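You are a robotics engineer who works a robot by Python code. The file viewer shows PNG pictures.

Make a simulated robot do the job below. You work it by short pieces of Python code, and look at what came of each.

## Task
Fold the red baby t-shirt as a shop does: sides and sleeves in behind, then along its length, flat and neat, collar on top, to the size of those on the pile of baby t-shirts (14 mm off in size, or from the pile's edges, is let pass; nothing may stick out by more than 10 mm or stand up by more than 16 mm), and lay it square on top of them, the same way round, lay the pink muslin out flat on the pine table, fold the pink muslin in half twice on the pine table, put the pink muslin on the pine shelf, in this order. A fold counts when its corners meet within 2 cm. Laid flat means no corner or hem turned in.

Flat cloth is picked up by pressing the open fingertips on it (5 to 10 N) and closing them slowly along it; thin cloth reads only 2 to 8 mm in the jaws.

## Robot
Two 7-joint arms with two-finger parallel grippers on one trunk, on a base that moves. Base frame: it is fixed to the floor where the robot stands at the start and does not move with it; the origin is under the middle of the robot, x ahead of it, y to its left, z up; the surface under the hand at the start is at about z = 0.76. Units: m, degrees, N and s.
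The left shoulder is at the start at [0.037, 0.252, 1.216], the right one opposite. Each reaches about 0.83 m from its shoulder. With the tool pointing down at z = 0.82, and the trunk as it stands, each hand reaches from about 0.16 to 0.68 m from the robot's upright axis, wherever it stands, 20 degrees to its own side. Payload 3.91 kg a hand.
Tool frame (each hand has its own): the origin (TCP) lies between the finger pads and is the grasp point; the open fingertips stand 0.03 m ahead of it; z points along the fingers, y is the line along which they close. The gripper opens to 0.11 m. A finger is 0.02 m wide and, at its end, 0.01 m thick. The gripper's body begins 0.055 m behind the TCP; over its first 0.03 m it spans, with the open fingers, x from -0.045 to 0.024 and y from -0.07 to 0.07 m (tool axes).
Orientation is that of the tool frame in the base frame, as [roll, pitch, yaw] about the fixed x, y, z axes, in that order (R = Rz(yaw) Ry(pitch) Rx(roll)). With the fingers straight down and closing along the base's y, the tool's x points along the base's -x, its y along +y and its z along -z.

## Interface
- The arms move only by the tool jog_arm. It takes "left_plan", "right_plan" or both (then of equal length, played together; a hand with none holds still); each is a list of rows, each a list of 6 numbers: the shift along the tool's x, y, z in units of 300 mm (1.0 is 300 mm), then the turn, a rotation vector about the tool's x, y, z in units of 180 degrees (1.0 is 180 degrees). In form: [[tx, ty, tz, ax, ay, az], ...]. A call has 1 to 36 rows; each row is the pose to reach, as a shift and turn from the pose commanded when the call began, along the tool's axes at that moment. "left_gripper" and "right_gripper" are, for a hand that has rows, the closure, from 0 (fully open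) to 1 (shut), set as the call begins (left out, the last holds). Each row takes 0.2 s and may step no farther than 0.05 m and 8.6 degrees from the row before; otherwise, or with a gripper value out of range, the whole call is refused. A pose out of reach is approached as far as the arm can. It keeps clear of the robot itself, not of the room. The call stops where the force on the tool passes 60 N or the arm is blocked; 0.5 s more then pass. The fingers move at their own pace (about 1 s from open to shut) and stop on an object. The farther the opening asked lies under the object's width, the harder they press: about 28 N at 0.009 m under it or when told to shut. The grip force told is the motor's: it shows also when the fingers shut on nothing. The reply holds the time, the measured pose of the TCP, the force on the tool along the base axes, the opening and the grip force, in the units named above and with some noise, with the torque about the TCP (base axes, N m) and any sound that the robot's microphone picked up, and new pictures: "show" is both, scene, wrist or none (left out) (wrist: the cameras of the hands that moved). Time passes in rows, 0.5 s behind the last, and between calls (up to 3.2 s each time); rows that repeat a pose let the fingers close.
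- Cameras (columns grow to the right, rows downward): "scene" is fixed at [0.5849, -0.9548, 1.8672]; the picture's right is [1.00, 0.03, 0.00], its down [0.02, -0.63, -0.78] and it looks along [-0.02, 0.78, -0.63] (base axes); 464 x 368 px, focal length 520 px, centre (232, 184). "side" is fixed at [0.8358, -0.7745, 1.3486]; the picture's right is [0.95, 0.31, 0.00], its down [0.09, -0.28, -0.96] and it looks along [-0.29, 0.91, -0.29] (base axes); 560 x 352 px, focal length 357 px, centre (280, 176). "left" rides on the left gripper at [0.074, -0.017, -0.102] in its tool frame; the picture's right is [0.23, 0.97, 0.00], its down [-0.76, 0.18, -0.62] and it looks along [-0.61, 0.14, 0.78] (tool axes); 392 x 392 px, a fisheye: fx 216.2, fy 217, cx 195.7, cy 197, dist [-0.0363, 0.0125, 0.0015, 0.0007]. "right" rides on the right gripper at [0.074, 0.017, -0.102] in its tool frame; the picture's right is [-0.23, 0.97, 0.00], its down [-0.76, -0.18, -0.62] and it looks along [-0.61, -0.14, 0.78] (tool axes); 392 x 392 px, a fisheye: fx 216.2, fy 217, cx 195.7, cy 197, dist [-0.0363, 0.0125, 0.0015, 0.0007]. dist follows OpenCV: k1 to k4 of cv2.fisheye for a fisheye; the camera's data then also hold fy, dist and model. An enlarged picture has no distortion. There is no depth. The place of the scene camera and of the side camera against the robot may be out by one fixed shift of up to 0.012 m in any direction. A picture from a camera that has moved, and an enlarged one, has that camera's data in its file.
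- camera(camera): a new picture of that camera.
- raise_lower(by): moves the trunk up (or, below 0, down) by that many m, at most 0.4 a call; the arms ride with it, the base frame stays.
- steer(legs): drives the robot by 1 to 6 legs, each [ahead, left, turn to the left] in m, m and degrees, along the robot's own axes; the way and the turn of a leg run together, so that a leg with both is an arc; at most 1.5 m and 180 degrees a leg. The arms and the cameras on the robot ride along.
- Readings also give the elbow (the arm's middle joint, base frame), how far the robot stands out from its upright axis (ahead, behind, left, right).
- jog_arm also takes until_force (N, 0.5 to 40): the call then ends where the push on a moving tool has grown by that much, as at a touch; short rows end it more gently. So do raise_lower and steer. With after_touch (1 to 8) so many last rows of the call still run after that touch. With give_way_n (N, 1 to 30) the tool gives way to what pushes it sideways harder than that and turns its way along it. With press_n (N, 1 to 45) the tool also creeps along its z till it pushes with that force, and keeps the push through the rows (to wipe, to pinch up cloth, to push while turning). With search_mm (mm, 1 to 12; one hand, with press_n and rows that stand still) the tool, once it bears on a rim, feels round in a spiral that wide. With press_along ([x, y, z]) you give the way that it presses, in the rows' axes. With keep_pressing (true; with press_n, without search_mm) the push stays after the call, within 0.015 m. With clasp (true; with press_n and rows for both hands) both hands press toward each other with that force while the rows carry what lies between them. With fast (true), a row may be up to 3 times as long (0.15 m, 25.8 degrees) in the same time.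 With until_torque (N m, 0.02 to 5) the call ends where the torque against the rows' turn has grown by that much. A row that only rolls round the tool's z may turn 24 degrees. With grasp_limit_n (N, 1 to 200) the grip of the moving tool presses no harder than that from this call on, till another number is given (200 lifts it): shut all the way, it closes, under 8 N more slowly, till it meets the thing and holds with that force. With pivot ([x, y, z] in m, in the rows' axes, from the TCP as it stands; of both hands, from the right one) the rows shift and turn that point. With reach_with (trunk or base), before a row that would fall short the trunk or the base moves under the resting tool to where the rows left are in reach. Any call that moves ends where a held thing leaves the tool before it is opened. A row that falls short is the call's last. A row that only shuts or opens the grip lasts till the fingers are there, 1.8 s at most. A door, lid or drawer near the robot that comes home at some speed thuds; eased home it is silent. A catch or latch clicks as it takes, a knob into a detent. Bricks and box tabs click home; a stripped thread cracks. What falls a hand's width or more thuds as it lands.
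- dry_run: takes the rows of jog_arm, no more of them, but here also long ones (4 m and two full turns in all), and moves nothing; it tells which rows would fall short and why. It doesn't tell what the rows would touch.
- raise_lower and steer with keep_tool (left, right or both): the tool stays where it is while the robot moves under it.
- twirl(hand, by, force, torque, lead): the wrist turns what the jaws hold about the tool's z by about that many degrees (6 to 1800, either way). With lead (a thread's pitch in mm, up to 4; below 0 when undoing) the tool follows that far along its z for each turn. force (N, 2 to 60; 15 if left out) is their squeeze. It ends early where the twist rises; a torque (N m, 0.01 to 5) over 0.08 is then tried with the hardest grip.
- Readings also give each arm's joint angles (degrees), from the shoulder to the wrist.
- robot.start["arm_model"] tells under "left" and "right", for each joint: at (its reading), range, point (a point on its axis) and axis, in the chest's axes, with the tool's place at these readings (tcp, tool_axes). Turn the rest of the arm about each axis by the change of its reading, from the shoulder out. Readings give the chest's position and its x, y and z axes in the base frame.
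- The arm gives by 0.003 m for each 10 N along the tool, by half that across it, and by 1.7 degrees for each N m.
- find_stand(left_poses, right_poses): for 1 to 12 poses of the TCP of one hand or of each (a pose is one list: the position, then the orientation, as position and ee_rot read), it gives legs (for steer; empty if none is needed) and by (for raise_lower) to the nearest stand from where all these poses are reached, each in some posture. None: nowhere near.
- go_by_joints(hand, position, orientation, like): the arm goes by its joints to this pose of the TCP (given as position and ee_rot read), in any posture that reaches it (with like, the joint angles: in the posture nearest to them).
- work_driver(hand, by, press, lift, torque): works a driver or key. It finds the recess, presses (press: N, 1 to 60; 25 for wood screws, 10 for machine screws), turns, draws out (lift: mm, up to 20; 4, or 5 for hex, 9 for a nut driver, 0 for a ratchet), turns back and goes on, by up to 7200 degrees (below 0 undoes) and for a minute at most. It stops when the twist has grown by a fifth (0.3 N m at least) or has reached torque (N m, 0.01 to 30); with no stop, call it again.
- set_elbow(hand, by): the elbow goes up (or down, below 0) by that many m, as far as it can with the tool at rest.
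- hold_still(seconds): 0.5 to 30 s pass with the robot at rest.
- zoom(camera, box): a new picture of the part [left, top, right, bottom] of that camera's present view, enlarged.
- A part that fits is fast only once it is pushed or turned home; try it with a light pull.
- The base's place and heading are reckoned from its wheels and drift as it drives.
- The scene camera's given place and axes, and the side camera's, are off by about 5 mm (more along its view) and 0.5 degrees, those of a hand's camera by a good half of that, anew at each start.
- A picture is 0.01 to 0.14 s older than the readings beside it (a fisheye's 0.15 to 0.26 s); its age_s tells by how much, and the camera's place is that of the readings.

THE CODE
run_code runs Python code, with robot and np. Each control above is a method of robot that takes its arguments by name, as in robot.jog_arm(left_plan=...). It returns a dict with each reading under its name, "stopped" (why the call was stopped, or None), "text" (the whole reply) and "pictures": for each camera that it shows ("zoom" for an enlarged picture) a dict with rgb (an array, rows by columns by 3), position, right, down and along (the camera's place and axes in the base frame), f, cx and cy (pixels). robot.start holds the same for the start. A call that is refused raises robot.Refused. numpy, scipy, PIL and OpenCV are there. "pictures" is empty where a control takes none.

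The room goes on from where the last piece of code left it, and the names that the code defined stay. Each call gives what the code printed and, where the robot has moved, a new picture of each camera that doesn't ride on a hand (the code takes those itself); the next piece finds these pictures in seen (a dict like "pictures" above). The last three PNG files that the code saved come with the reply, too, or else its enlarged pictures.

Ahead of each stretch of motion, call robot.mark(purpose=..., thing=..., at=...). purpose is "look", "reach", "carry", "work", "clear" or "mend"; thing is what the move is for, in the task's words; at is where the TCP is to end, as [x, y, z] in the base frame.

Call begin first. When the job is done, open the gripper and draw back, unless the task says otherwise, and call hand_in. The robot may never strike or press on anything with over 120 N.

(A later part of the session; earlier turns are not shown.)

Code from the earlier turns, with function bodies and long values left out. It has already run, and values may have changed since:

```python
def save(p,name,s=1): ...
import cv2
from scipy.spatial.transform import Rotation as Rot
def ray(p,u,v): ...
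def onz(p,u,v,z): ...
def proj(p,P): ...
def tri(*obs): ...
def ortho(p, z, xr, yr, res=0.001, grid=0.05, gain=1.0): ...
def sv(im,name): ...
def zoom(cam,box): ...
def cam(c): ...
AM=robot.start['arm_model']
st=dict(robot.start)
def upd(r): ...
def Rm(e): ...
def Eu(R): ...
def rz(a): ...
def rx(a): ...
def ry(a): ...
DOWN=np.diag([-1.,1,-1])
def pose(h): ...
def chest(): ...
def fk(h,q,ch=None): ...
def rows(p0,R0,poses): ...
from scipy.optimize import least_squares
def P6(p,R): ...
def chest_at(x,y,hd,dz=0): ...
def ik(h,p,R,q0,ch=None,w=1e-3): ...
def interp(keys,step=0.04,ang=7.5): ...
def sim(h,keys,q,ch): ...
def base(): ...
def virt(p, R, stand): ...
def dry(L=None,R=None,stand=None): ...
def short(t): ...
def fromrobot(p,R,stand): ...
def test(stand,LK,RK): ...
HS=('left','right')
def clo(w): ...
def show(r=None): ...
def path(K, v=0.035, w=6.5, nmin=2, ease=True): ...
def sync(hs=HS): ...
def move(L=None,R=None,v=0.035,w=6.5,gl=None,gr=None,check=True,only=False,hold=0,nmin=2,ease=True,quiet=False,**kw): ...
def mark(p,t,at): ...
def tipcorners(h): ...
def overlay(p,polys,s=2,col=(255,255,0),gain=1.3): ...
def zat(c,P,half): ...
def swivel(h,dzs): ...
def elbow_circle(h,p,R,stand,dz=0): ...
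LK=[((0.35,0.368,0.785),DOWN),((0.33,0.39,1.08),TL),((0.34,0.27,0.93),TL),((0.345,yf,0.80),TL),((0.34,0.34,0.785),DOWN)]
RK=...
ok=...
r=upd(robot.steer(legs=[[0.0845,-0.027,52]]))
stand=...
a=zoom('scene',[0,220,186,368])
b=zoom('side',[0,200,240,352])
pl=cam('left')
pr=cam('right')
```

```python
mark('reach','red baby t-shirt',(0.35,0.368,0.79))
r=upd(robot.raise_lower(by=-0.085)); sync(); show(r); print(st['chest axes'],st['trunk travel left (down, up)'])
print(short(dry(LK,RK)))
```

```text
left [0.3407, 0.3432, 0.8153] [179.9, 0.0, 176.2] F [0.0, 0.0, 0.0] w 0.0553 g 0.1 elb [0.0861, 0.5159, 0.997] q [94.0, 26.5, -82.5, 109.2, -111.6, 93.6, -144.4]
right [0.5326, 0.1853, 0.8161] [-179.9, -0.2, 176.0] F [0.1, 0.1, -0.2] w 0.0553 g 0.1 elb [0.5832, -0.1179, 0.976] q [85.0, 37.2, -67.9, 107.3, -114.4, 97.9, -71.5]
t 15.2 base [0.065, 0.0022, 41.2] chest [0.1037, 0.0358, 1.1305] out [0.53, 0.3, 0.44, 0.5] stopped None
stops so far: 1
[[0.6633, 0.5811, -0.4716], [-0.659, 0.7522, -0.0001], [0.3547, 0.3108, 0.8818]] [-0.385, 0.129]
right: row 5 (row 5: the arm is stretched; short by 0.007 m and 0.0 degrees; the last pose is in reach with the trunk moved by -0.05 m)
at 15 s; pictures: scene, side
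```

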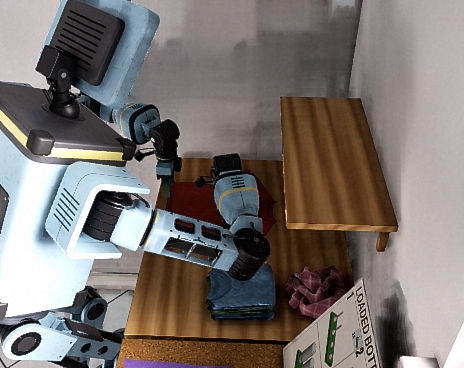

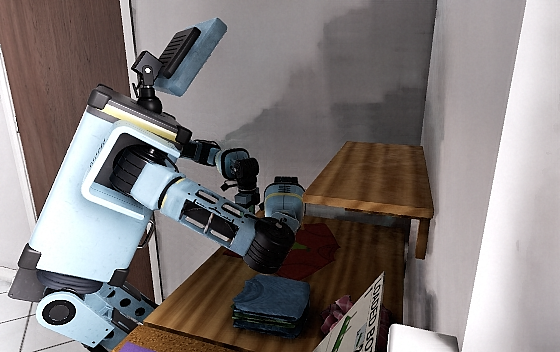

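```python
pl=cam('left'); pr=cam('right')
def swivel(h,dzs):
    q0=np.array(st[h+'_joint angles']); p,R,pts=fk(h,q0); lo,hi=np.array(AM[h]['range']).T; q=q0.copy()
    for dz in dzs:
        def f(q):
            a,b,t=fk(h,q); return np.r_[(a-p)*10,Rot.from_matrix(b@R.T).as_rotvec(),t[3][2]-pts[3][2]-dz]
        q=least_squares(f,q,bounds=(lo,hi)).x; e=fk(h,q)[2][3]
        print(h,dz,q.round(0),e.round(3))
swivel('left',[-.02,-.04,-.06,-.08,-.1])
sv(ortho(pl,0.0,(-0.1,0.5),(0.3,0.8),0.001,0.05,gain=1.0),'a.png')
sv(np.hstack([ortho(pl,0.760,(0.28,0.50),(0.14,0.60),0.0005,0.02,gain=1.3),ortho(pr,0.760,(0.44,0.72),(0.0,0.46),0.0005,0.02,gain=1.6)]),'b.png')
sv(np.hstack([overlay(pl,tipcorners('left')),overlay(pr,tipcorners('right'))]),'c.png')
```

```text
left -0.02 [  90.   26.  -77.  109. -115.   98. -146.] [0.082 0.509 0.977]
left -0.04 [  85.   25.  -72.  109. -118.  102. -148.] [0.078 0.499 0.957]
left -0.06 [  81.   23.  -67.  109. -121.  106. -151.] [0.076 0.487 0.937]
left -0.08 [  76.   21.  -61.  109. -125.  110. -153.] [0.074 0.472 0.917]
left -0.1 [  71.   19.  -56.  109. -130.  114. -157.] [0.073 0.453 0.897]
at 15 s; pictures: a.png, b.png, c.png
```

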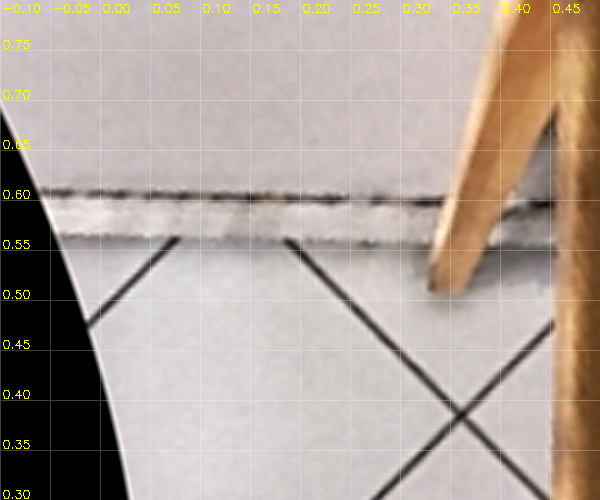

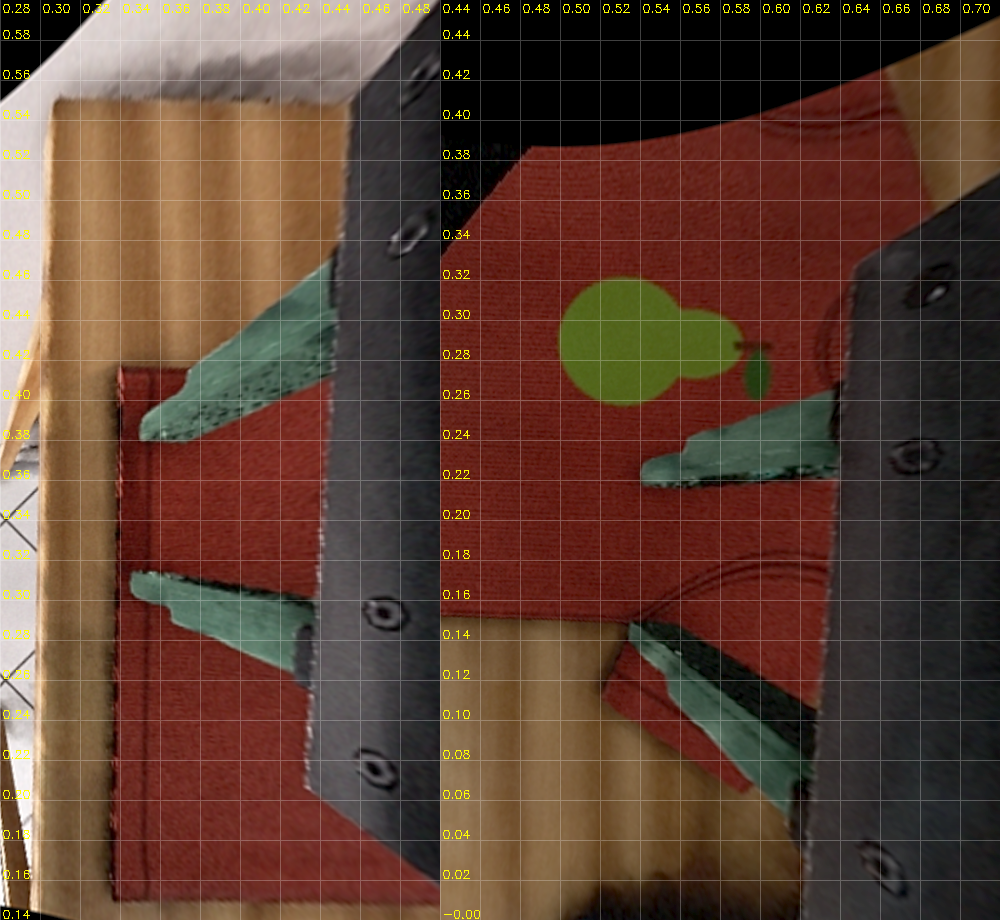

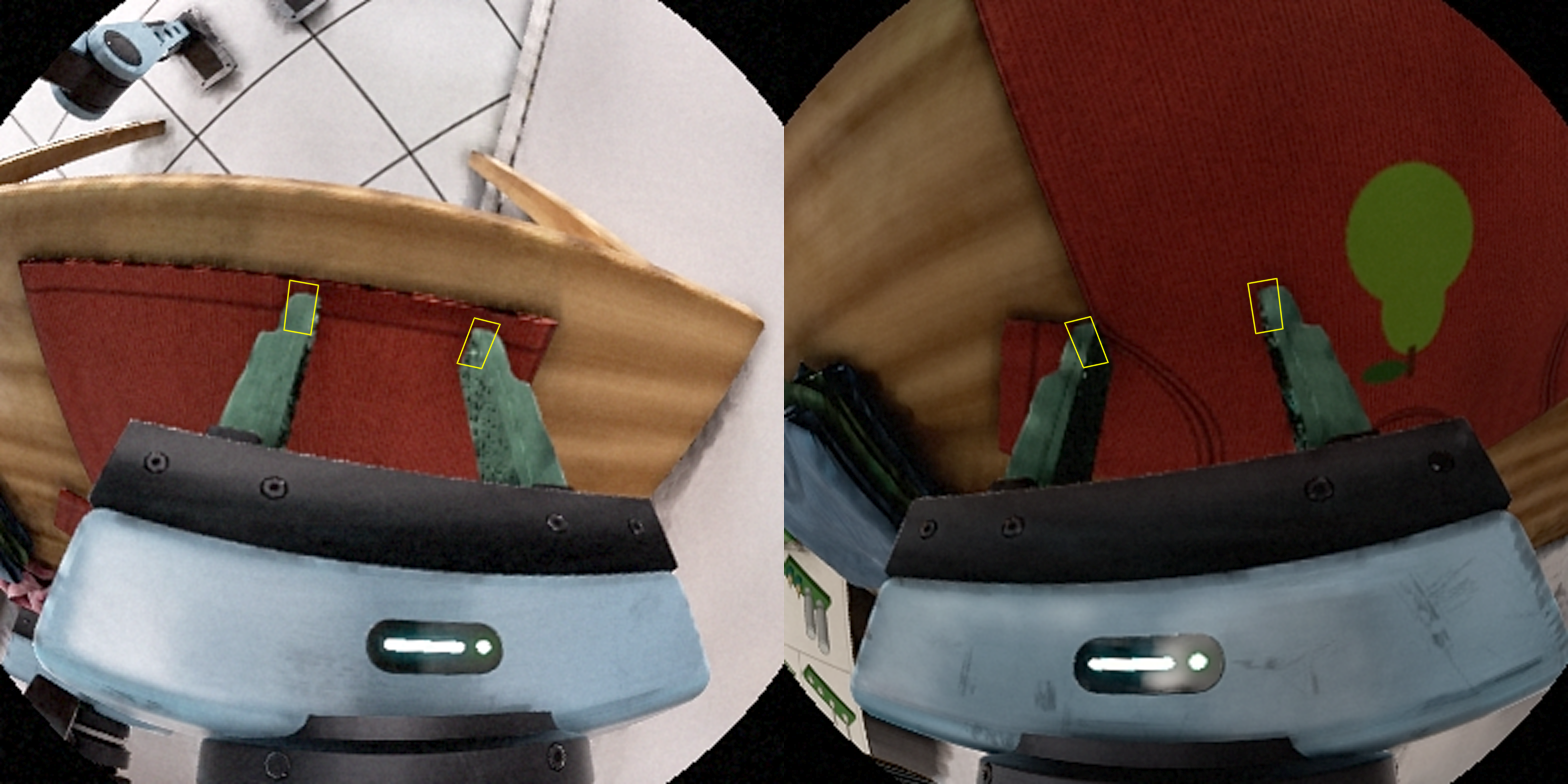

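```python
mark('reach','red baby t-shirt',(0.353,0.360,0.79))
r=upd(robot.set_elbow(hand='left',by=-0.07)); print(st['left_elbow'])
G=rz(-1)@DOWN
r=move(L=[((0.353,0.360,0.803),G)],R=[((0.645,0.358,0.809),G)],gl=0.05,gr=0.05,v=0.03)
def hc(h,z,half=0.09,res=0.0003,gain=1.4,ctr=None):
    p=cam(h); c=pose(h)[0] if ctr is None else ctr
    xr=(round(c[0]-half,2),round(c[0]+half,2)); yr=(round(c[1]-half,2),round(c[1]+half,2))
    im=ortho(p,z,xr,yr,res,0.02,gain)
    for T in tipcorners(h):
        cv2.polylines(im,[np.round(np.c_[(T[:,0]-xr[0])/res,(yr[1]-T[:,1])/res]).astype(np.int32)],True,(0,255,255),1)
    return im[:int(2*half/res)-2,:int(2*half/res)-2]
sv(np.hstack([hc('left',0.760),hc('right',0.767)]),'a.png')
```

```text
[0.075, 0.4799, 0.929]
left [0.3525, 0.3594, 0.8027] [179.7, -0.1, 179.0] F [-0.2, 0.0, 0.0] w 0.0504 g 0.0 elb [0.0812, 0.502, 0.964] q [86.8, 24.8, -74.4, 104.6, -117.3, 98.1, -148.3]
right [0.6448, 0.3581, 0.8089] [180.0, 0.2, 178.7] F [-0.2, 0.0, 0.0] w 0.0504 g 0.0 elb [0.5171, 0.079, 1.0322] q [101.0, 2.8, -70.1, 34.5, -115.3, 86.1, -108.0]
t 18.4 base [0.065, 0.0022, 41.2] chest [0.1039, 0.0356, 1.1301] out [0.72, 0.3, 0.43, 0.32] stopped None
left joints allow a turn about the tool's z of: [30.0, -330.0]
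right joints allow a turn about the tool's z of: [290.0, -60.0]
stops so far: 1
at 18 s; pictures: scene, side, a.png
```

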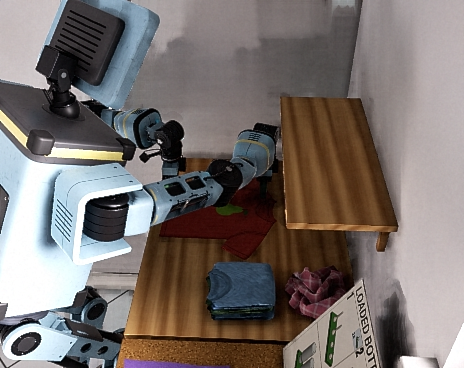

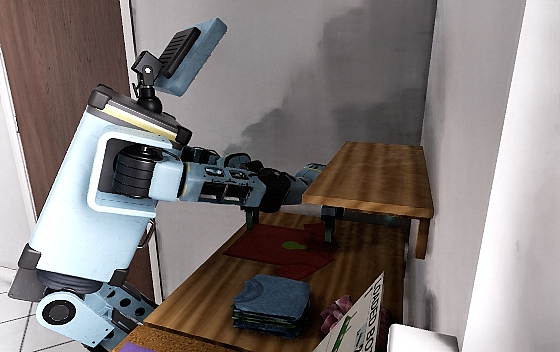

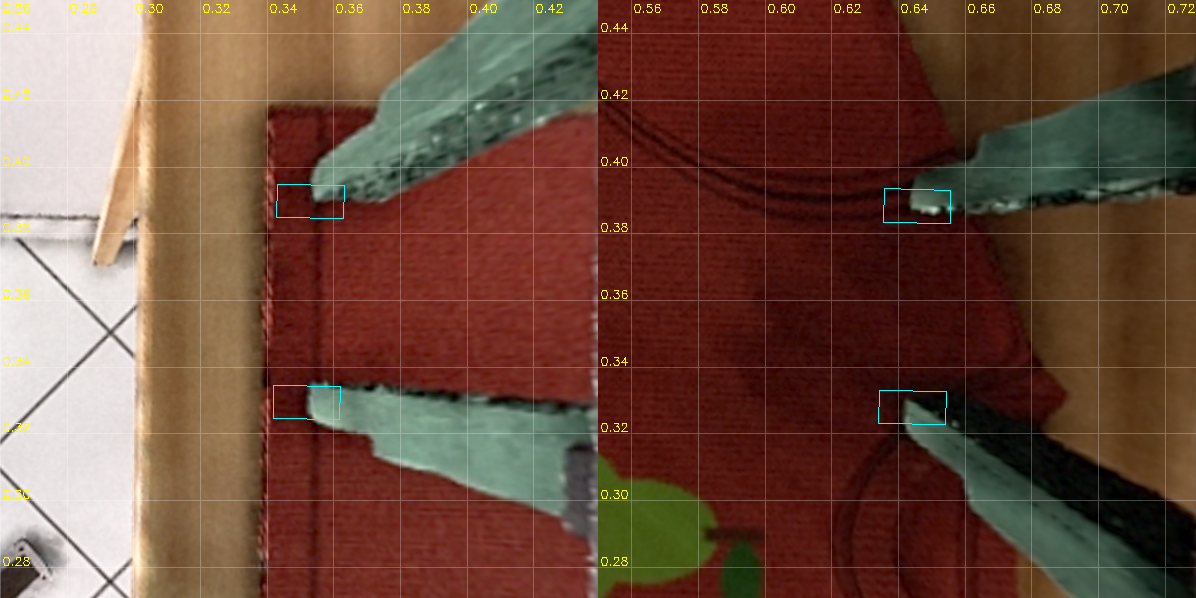

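```python
r=move(L=[((0.3535,0.361,0.794),G)],R=[((0.645,0.361,0.800),G)],v=0.005,hold=7,press_n=7,ease=False)
```

```text
left [0.353, 0.3598, 0.791] [-180.0, 0.2, 179.0] F [-0.2, 1.2, 5.7] w 0.0504 g 0.2 elb [0.0791, 0.5, 0.9601] q [85.9, 24.9, -75.1, 103.5, -118.3, 96.4, -149.2]
right [0.6448, 0.3611, 0.7949] [179.8, 0.3, 178.7] F [-0.4, -2.3, 8.5] w 0.0504 g 0.1 elb [0.5069, 0.0889, 1.03] q [100.7, 0.4, -70.5, 29.1, -115.4, 83.6, -110.4]
t 20.4 base [0.065, 0.0022, 41.2] chest [0.103, 0.0348, 1.1302] out [0.72, 0.3, 0.43, 0.32] stopped None
left joints allow a turn about the tool's z of: [30.0, -330.0]
right joints allow a turn about the tool's z of: [290.0, -60.0]
stops so far: 1
at 20 s; pictures: scene, side
```

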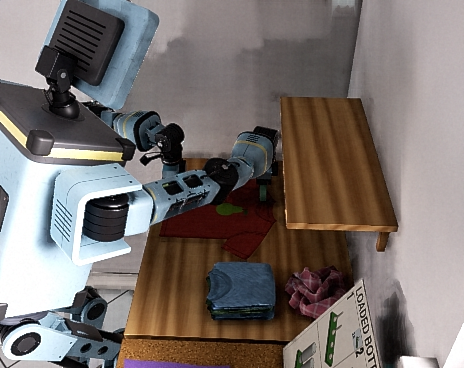

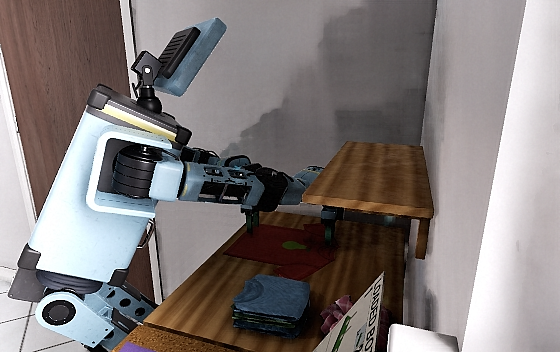

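```python
Z=[[0.]*6]
def pinch(hs,ws,pn=7,n=1,last=3):
    for i,w in enumerate(ws):
        a={}
        for h in hs: a[h+'_plan']=Z*(last if i==len(ws)-1 else n); a[h+'_gripper']=clo(w)
        r=upd(robot.jog_arm(press_n=pn,**a))
        print(w,[(st[h+'_position'][2],st[h+'_contact_force'],st[h+'_gripper_width'],st[h+'_grip_force']) for h in hs],st['clock'],r['stopped'])
    sync(hs)
def both(name='a.png',gain=1.4):
    pl=cam('left'); pr=cam('right')
    sv(np.hstack([overlay(pl,[],gain=gain),overlay(pr,[],gain=gain)]),name); return pl,pr
def hz(h,half=70,s=2,gain=1.4,off=(0,0,0.03)):
    p=cam(h); P,R=pose(h); u,v=proj(p,P+R@np.array(off))
    return overlay(zoom(h,[u-half,v-half,u+half,v+half]),[],s,gain=gain)
mark('work','red baby t-shirt',pose('left')[0])
pinch(HS,[0.036,0.022,0.0])
sv(np.hstack([hz('left'),hz('right')]),'a.png')
sv(overlay(zoom('side',[215,195,365,290]),[],2),'b.png')
```

```text
0.036 [(0.791, [-0.7, -0.1, 6.6], 0.036, 0.8), (0.7949, [0.5, 0.4, 7.1], 0.0357, 0.4)] 21.6 None
0.022 [(0.791, [-0.3, 0.9, 5.9], 0.0217, 0.2), (0.795, [-0.2, -1.3, 7.7], 0.022, 0.0)] 22.9 None
0.0 [(0.7908, [1.0, -1.1, 8.2], 0.0042, 28.0), (0.7951, [-0.5, -1.1, 6.6], 0.0049, 4.9)] 28.5 None
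at 29 s; pictures: scene, side, a.png, b.png
```

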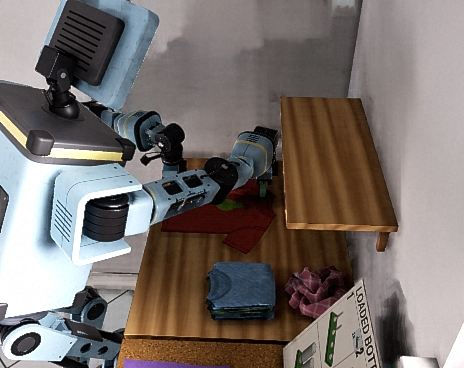

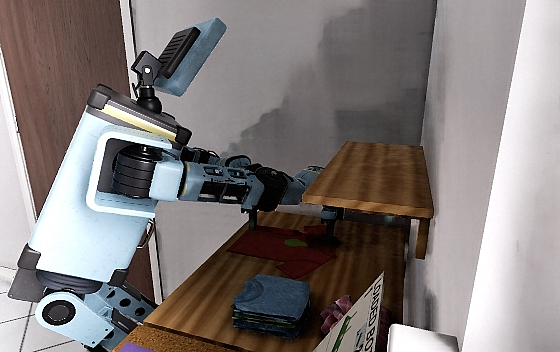

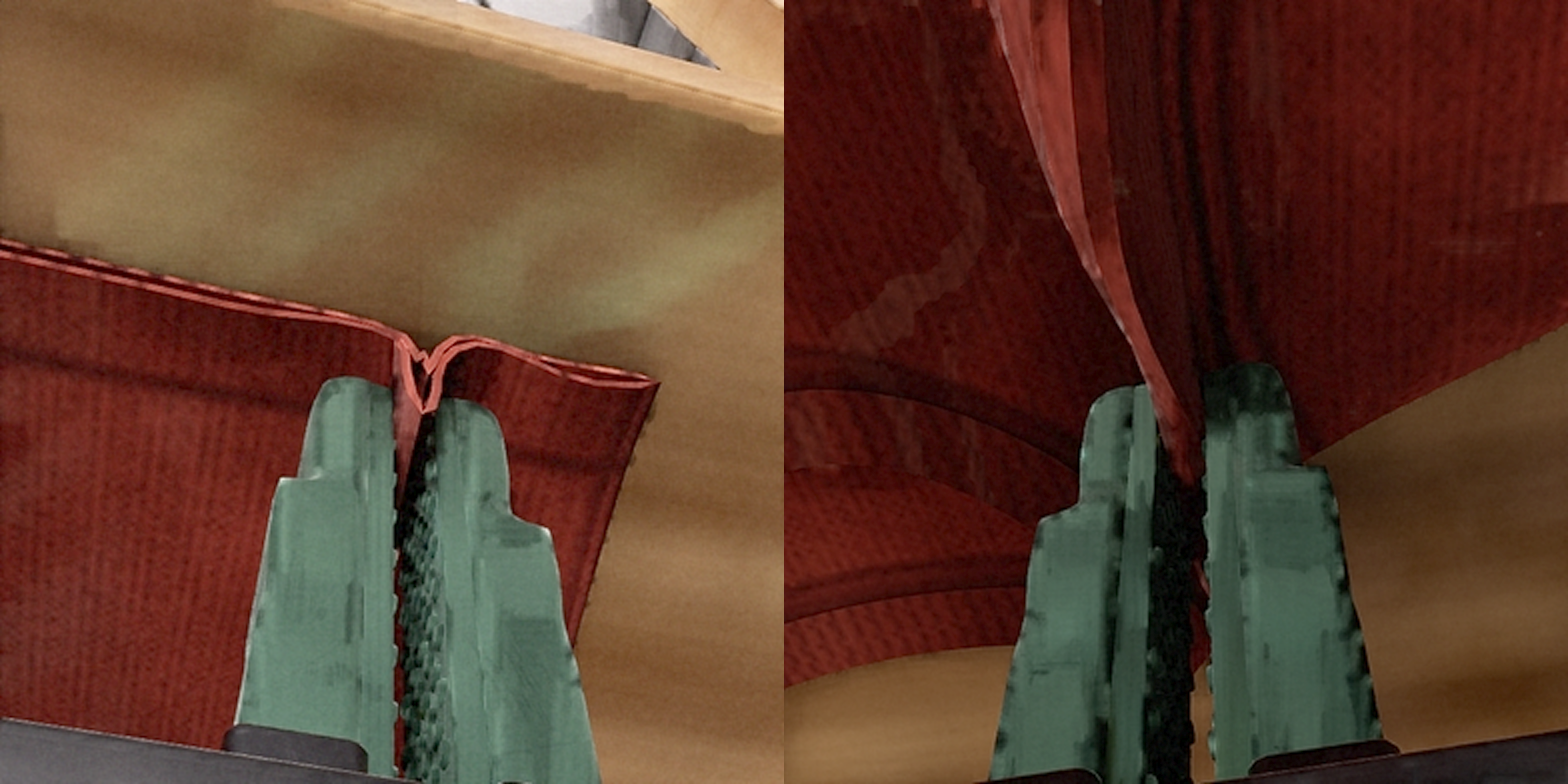

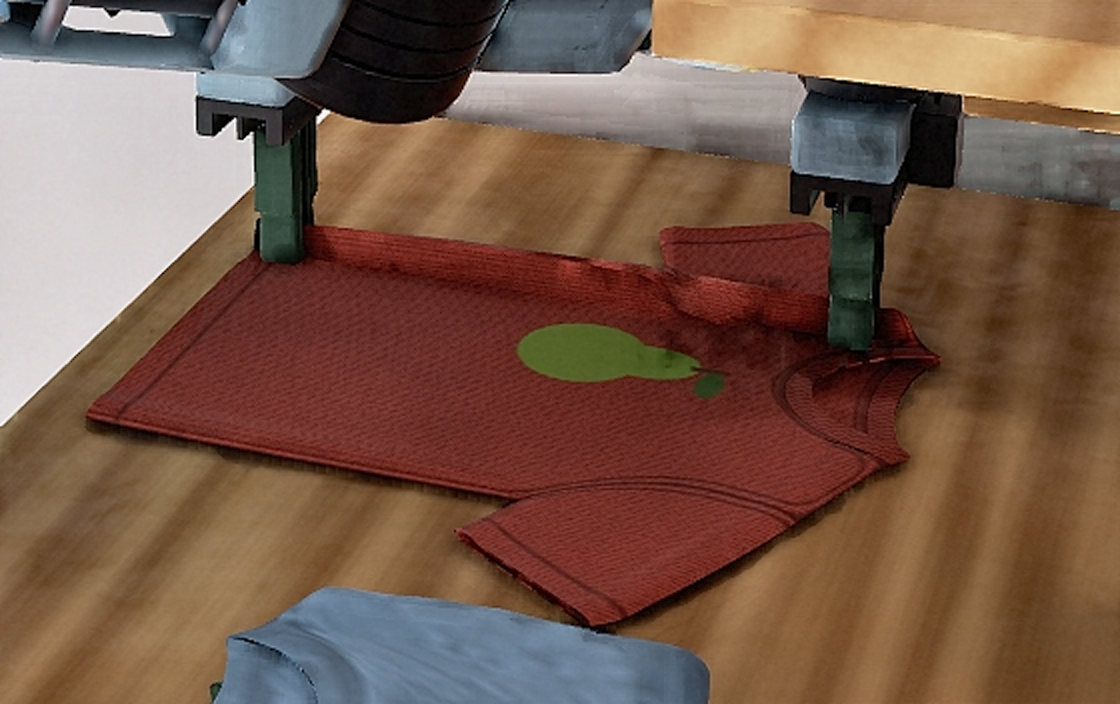

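```python
mark('work','red baby t-shirt',(0.318,0.33,1.06))
r=move(L=[((0.342,0.352,0.806),G),((0.317,0.318,0.86),rx(12)@rz(2)@G)],R=[((0.634,0.358,0.810),G),((0.607,0.345,0.864),rx(20)@rz(2)@G)],v=0.02,gl=0,gr=0)
sv(np.hstack([hz('left',90),hz('right',90)]),'a.png')
sv(overlay(zoom('side',[200,170,380,290]),[],2),'b.png')
```

```text
left [0.3163, 0.3179, 0.8556] [167.7, 0.2, -178.8] F [0.3, 0.0, 0.0] w 0.0042 g 27.7 elb [0.1191, 0.515, 1.0411] q [103.7, 22.3, -90.2, 119.2, -111.4, 101.6, -124.0]
right [0.6067, 0.3438, 0.8596] [160.2, 0.6, -179.3] F [-1.0, -0.1, -0.3] w 0.0046 g 4.4 elb [0.5719, -0.0248, 1.0011] q [93.8, 22.5, -64.3, 77.4, -115.6, 79.6, -91.9]
t 30.3 base [0.065, 0.0022, 41.2] chest [0.1038, 0.0354, 1.1297] out [0.67, 0.3, 0.41, 0.44] stopped None
left joints allow a turn about the tool's z of: [50.0, -300.0]
right joints allow a turn about the tool's z of: [290.0, -80.0]
stops so far: 1
at 30 s; pictures: scene, side, a.png, b.png
```

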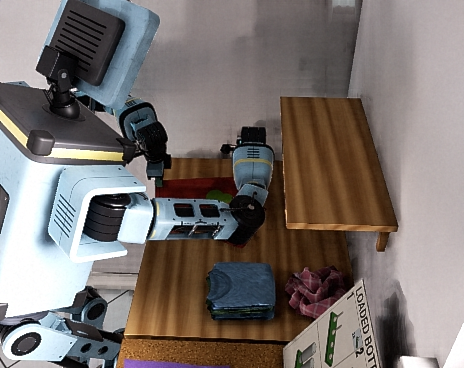

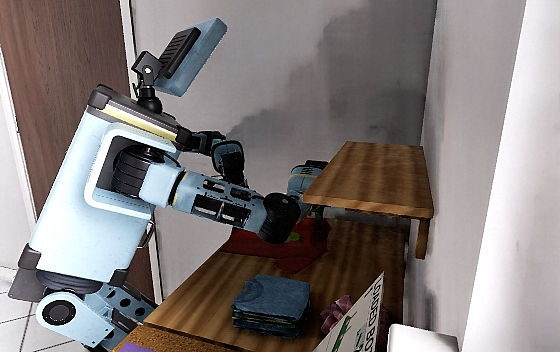

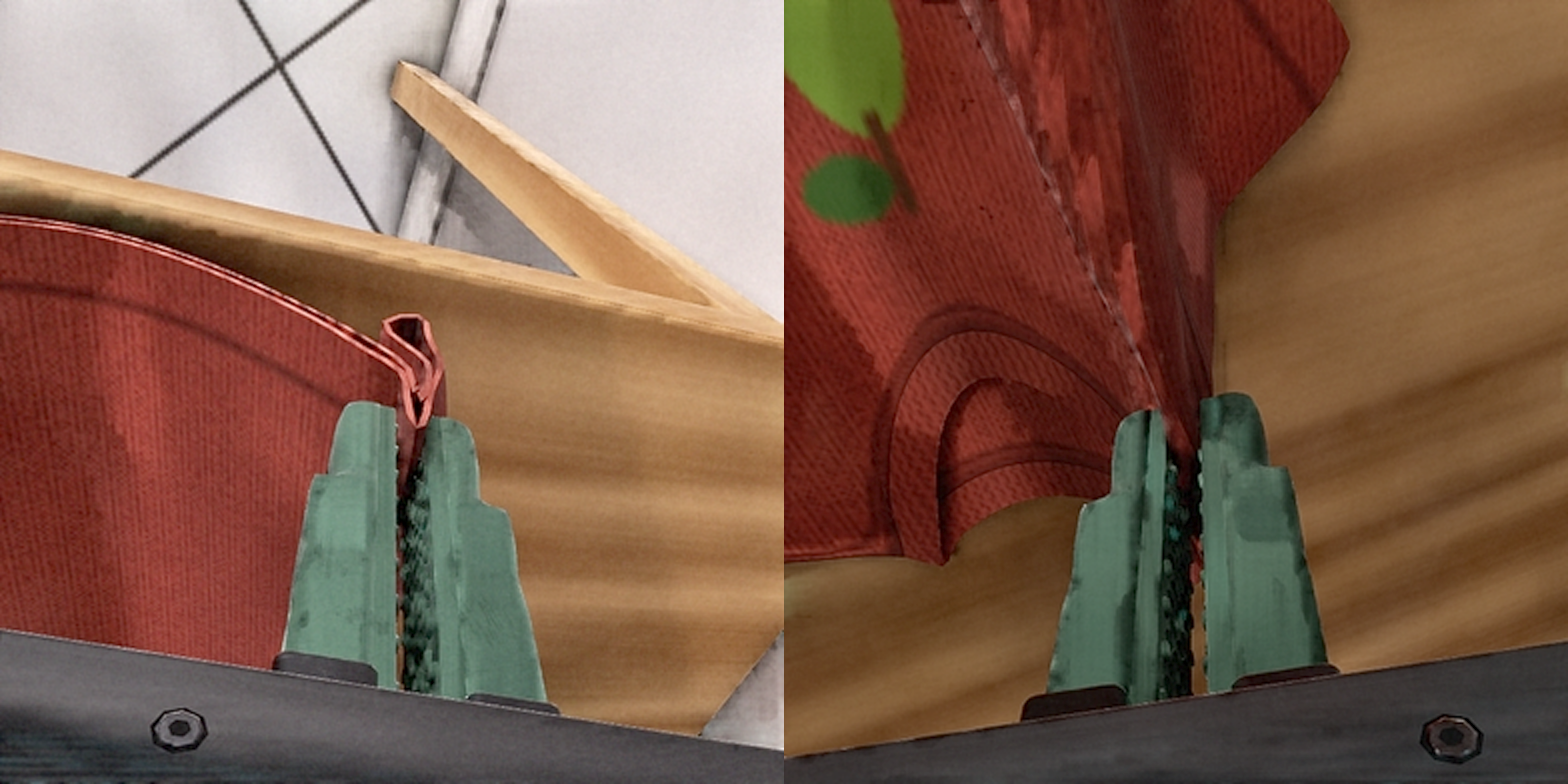

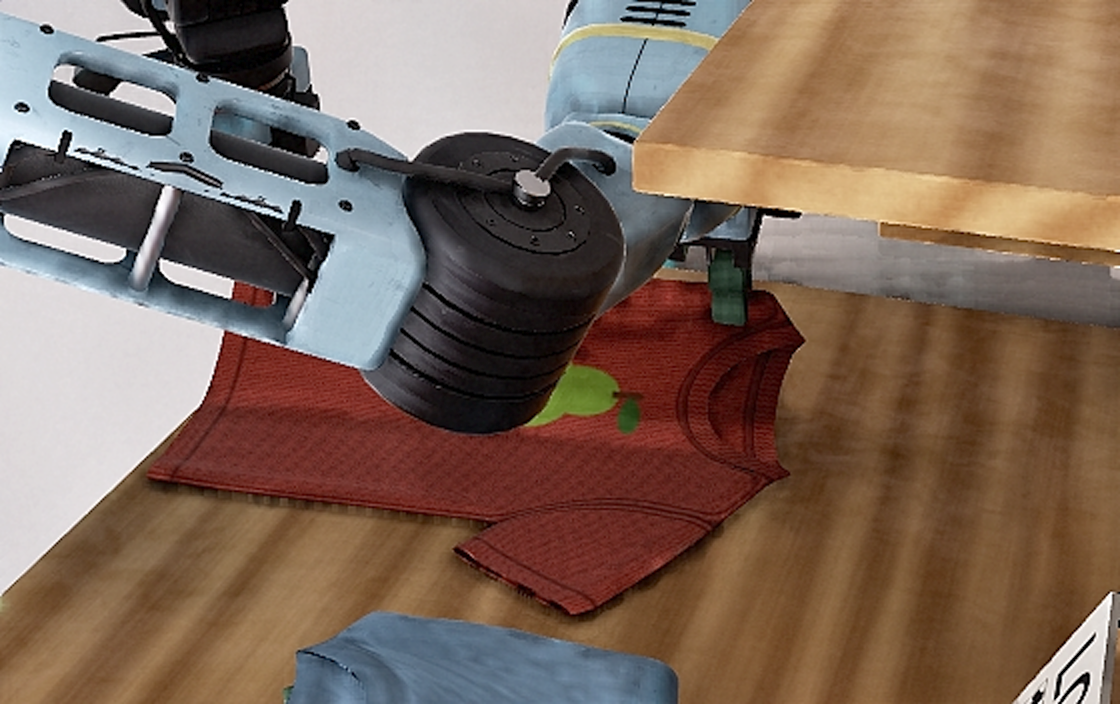

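```python
_move=move
def move(*a,**k):
    sync(); return _move(*a,**k)
r=upd(robot.raise_lower(by=0.115)); sync(); show(r)
sv(overlay(zoom('side',[170,130,390,290]),[],2),'b.png')
```

```text
left [0.3173, 0.3184, 0.9693] [167.8, 0.1, -178.9] F [0.6, 0.5, 0.4] w 0.0042 g 28.5 elb [0.0901, 0.482, 1.2031] q [93.4, 21.1, -98.2, 108.7, -108.1, 91.1, -130.8]
right [0.6076, 0.3453, 0.9732] [160.1, 0.2, -179.3] F [-0.4, -0.4, 0.5] w 0.0046 g 4.6 elb [0.5261, -0.018, 1.1649] q [84.7, 16.5, -76.3, 57.2, -104.1, 69.6, -101.2]
t 32.4 base [0.065, 0.0022, 41.2] chest [0.064, 0.0006, 1.2512] out [0.67, 0.28, 0.41, 0.4] stopped None
stops so far: 1
at 33 s; pictures: scene, side, b.png
```

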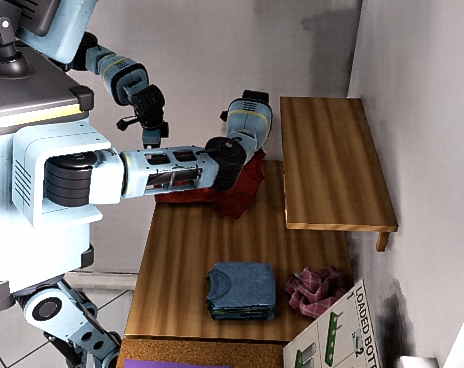

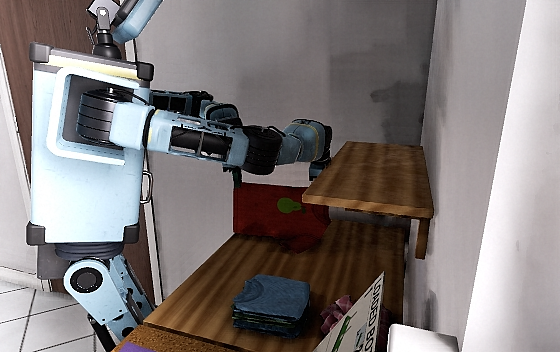

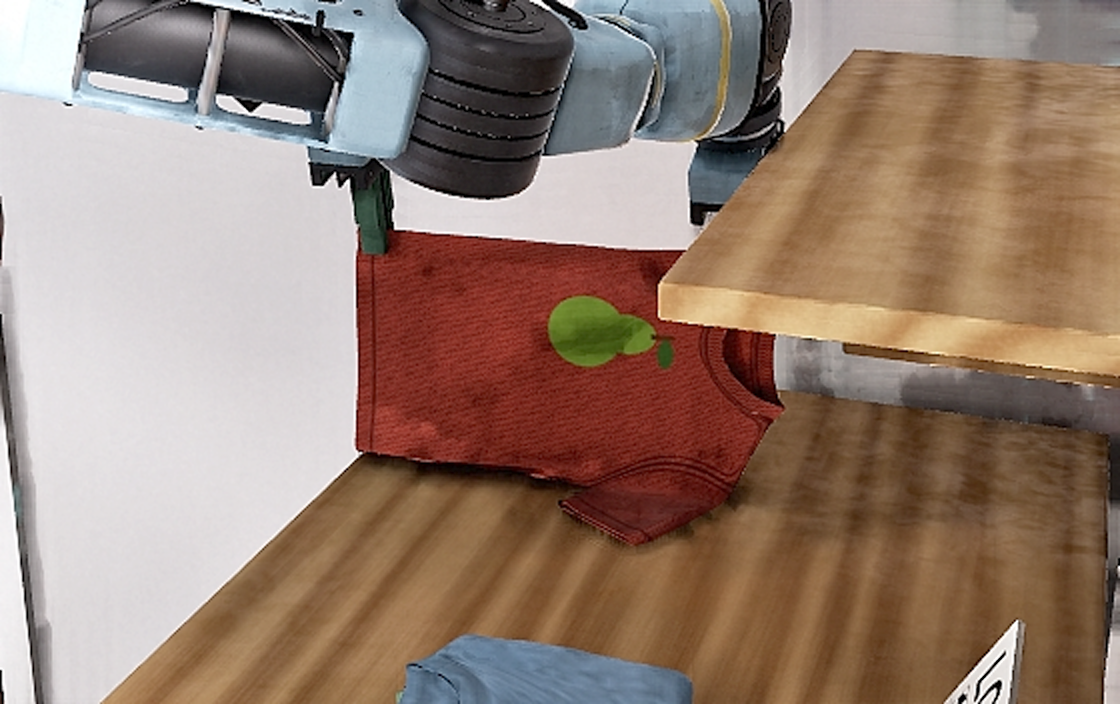

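```python
Ltop=((0.320,0.365,1.062),rx(14)@rz(5)@G); Rtop=((0.607,0.405,1.066),rx(25)@rz(5)@G)
Lend=((0.335,0.115,0.800),rx(22)@DOWN); Rend=((0.625,0.115,0.804),rx(25)@DOWN)
print(short(dry(L=[Ltop,((0.33,0.27,0.96),rx(18)@DOWN),Lend],R=[Rtop,((0.612,0.29,0.96),rx(25)@DOWN),Rend])))
r=move(L=[Ltop],R=[Rtop],v=0.02)
sv(overlay(zoom('side',[170,110,390,270]),[],2),'b.png')
both('a.png');
```

```text
every row is in reach
left [0.3193, 0.3652, 1.0639] [166.2, 0.8, -176.1] F [-0.2, -0.1, -0.1] w 0.0042 g 28.0 elb [0.0681, 0.498, 1.2562] q [102.2, 26.1, -91.9, 108.2, -99.3, 97.6, -135.7]
right [0.606, 0.4047, 1.0682] [155.1, 1.8, -176.6] F [-0.3, -0.1, -0.1] w 0.0046 g 4.8 elb [0.5009, 0.035, 1.217] q [93.7, 6.6, -72.9, 42.8, -100.5, 71.8, -108.9]
t 35.7 base [0.065, 0.0022, 41.2] chest [0.0632, -0.0002, 1.2517] out [0.7, 0.28, 0.43, 0.34] stopped None
left joints allow a turn about the tool's z of: [30.0, -310.0]
right joints allow a turn about the tool's z of: [280.0, -60.0]
stops so far: 1
at 37 s; pictures: scene, side, b.png, a.png
```

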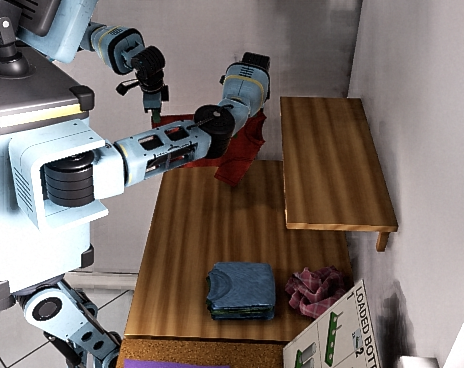

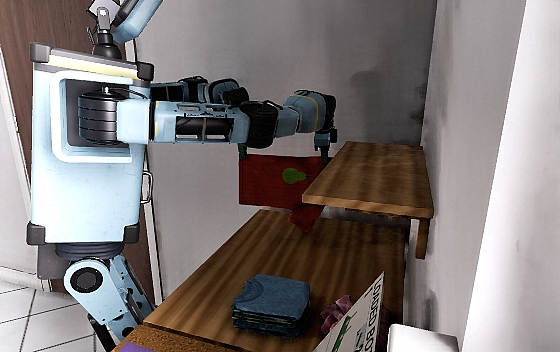

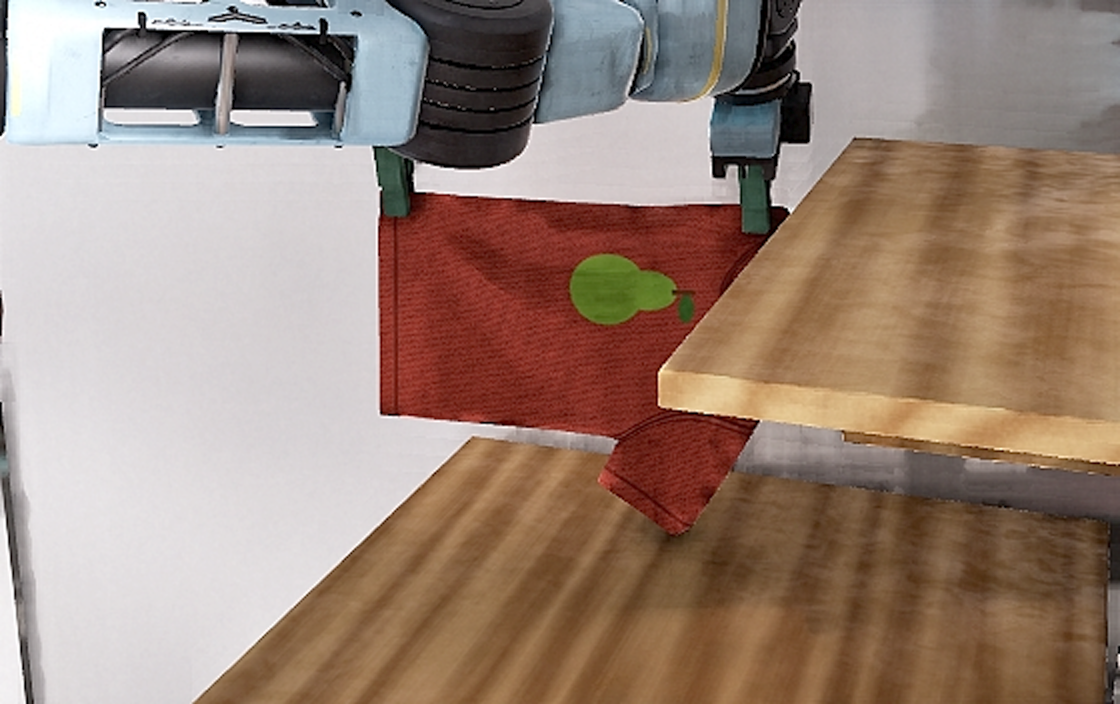

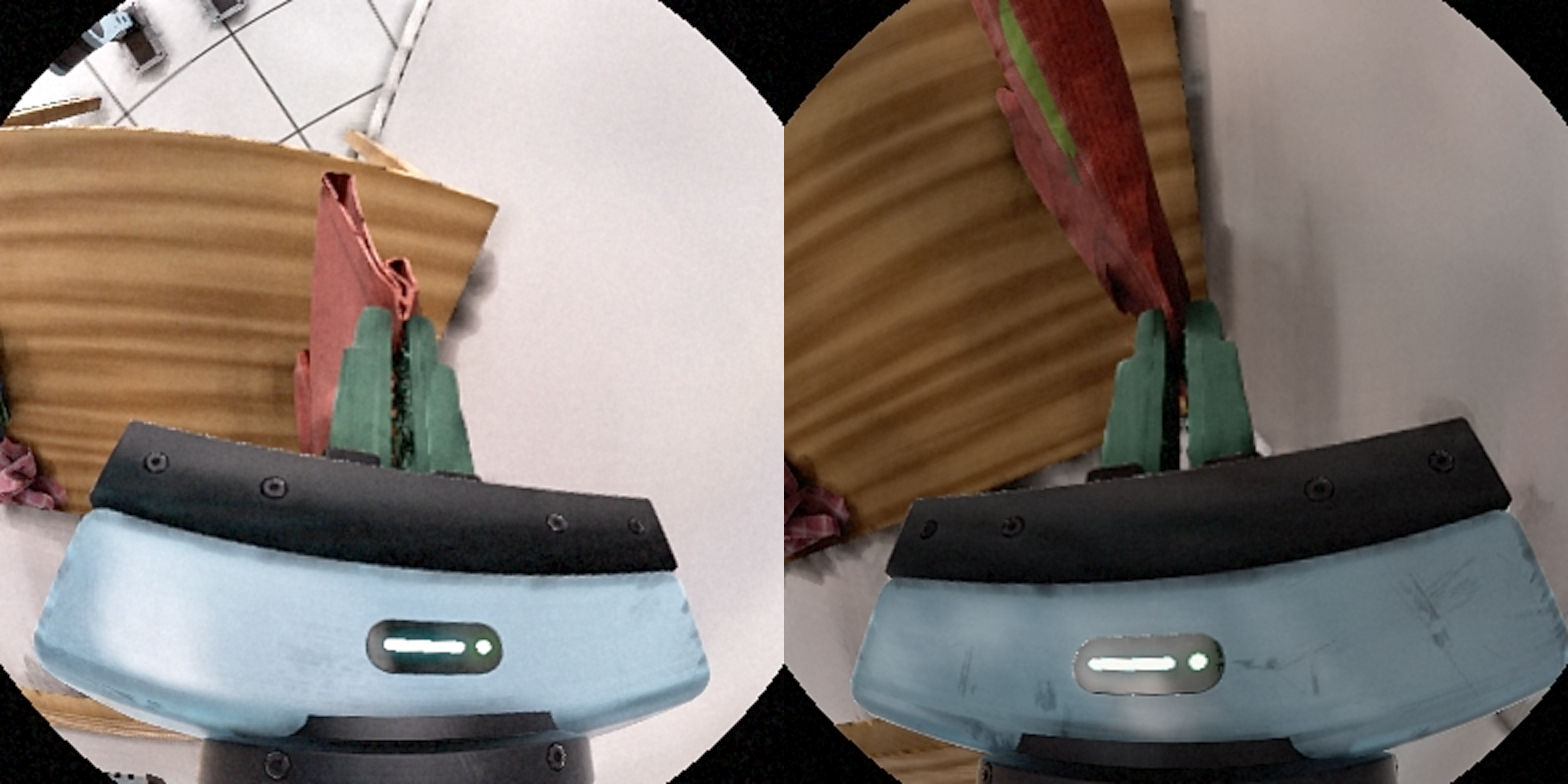

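```python
mark('work','red baby t-shirt',(0.324,0.12,0.80))
r=move(L=[((0.322,0.345,1.043),rx(16)@rz(3)@G),((0.324,0.29,0.985),rx(18)@rz(1)@DOWN),((0.324,0.235,0.925),rx(20)@DOWN)],
       R=[((0.610,0.370,1.047),rx(25)@rz(3)@G),((0.613,0.298,0.989),rx(25)@rz(1)@DOWN),((0.614,0.235,0.929),rx(25)@DOWN)],v=0.016)
sv(overlay(zoom('side',[180,150,400,310]),[],2),'b.png')
both('a.png');
```

```text
left [0.3248, 0.2354, 0.9245] [160.0, 0.3, -179.7] F [0.0, -0.7, -0.1] w 0.0042 g 27.4 elb [0.1559, 0.419, 1.175] q [89.3, 5.3, -104.9, 104.9, -114.8, 95.4, -117.6]
right [0.6151, 0.2352, 0.9286] [155.0, 0.3, -179.8] F [-0.3, 0.2, -0.1] w 0.0046 g 4.6 elb [0.5571, -0.1461, 1.135] q [75.1, 38.3, -75.9, 83.3, -106.8, 60.7, -96.5]
t 40.4 base [0.065, 0.0022, 41.2] chest [0.0632, -0.0002, 1.2517] out [0.6, 0.28, 0.32, 0.51] stopped None
left joints allow a turn about the tool's z of: [60.0, -300.0]
right joints allow a turn about the tool's z of: [300.0, -70.0]
stops so far: 1
at 41 s; pictures: scene, side, b.png, a.png
```

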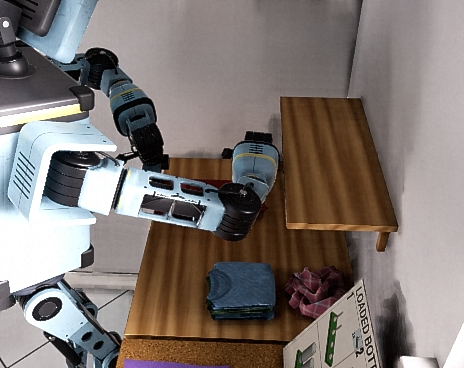

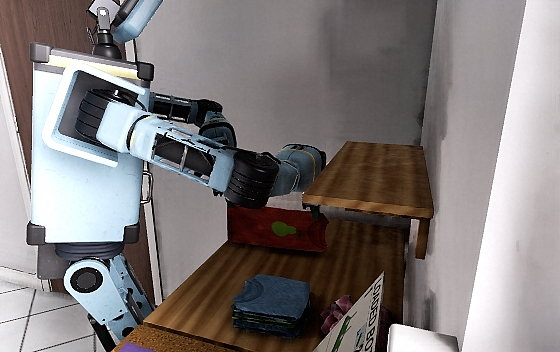

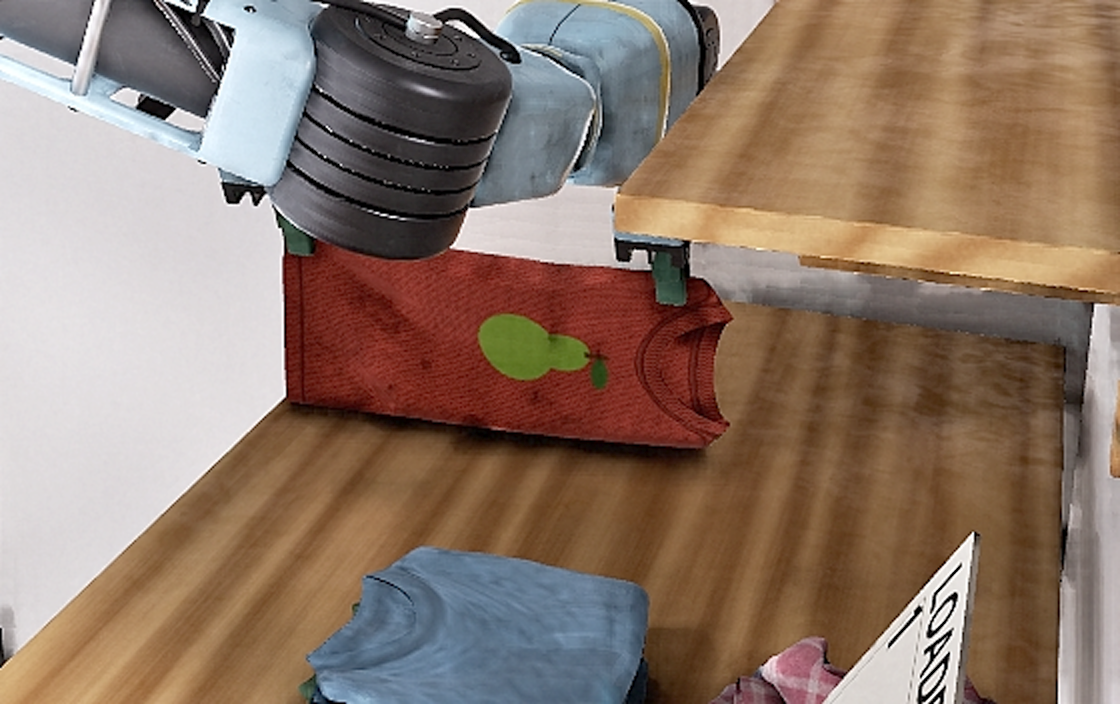

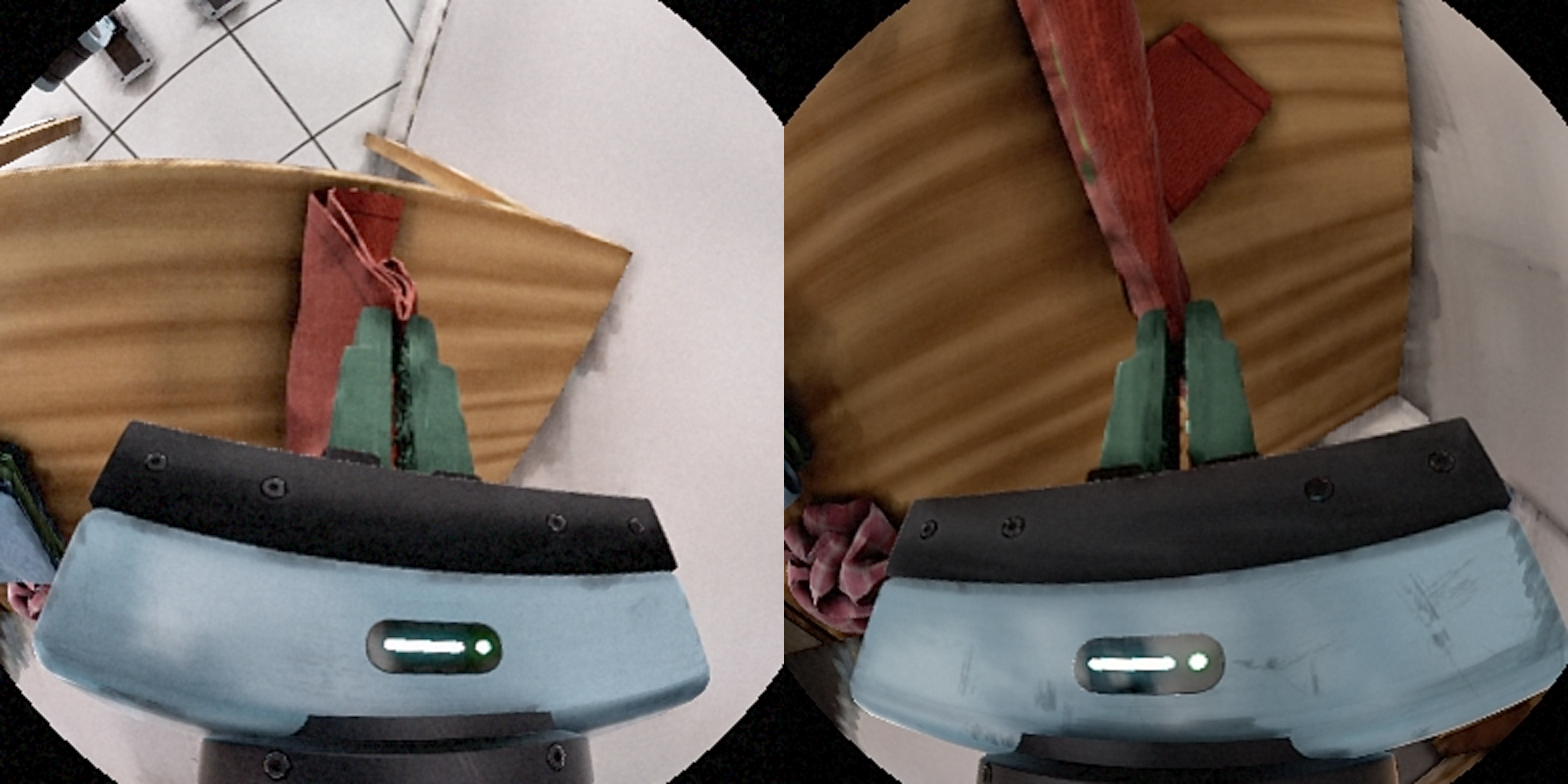

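```python
r=move(L=[((0.324,0.165,0.848),rx(22)@DOWN),((0.324,0.112,0.799),rx(24)@DOWN)],
       R=[((0.614,0.165,0.852),rx(25)@DOWN),((0.614,0.112,0.803),rx(25)@DOWN)],v=0.016)
sv(overlay(zoom('side',[190,190,370,310]),[],2),'b.png')
both('a.png');
```

```text
left [0.3226, 0.1117, 0.7989] [156.0, 0.2, 179.9] F [-0.5, -0.6, 0.3] w 0.0042 g 28.3 elb [0.194, 0.2892, 1.0909] q [72.9, -16.7, -117.5, 82.2, -123.9, 92.1, -109.9]
right [0.6137, 0.1123, 0.803] [155.1, -0.1, -179.8] F [-0.6, 0.1, 0.4] w 0.0046 g 5.1 elb [0.5368, -0.2388, 1.1001] q [59.4, 51.0, -78.3, 87.2, -108.7, 44.1, -104.3]
t 44.6 base [0.065, 0.0022, 41.2] chest [0.0631, -0.0001, 1.2517] out [0.52, 0.28, 0.32, 0.56] stopped None
left joints allow a turn about the tool's z of: [20.0, -300.0]
right joints allow a turn about the tool's z of: [320.0, -70.0]
stops so far: 1
at 45 s; pictures: scene, side, b.png, a.png
```

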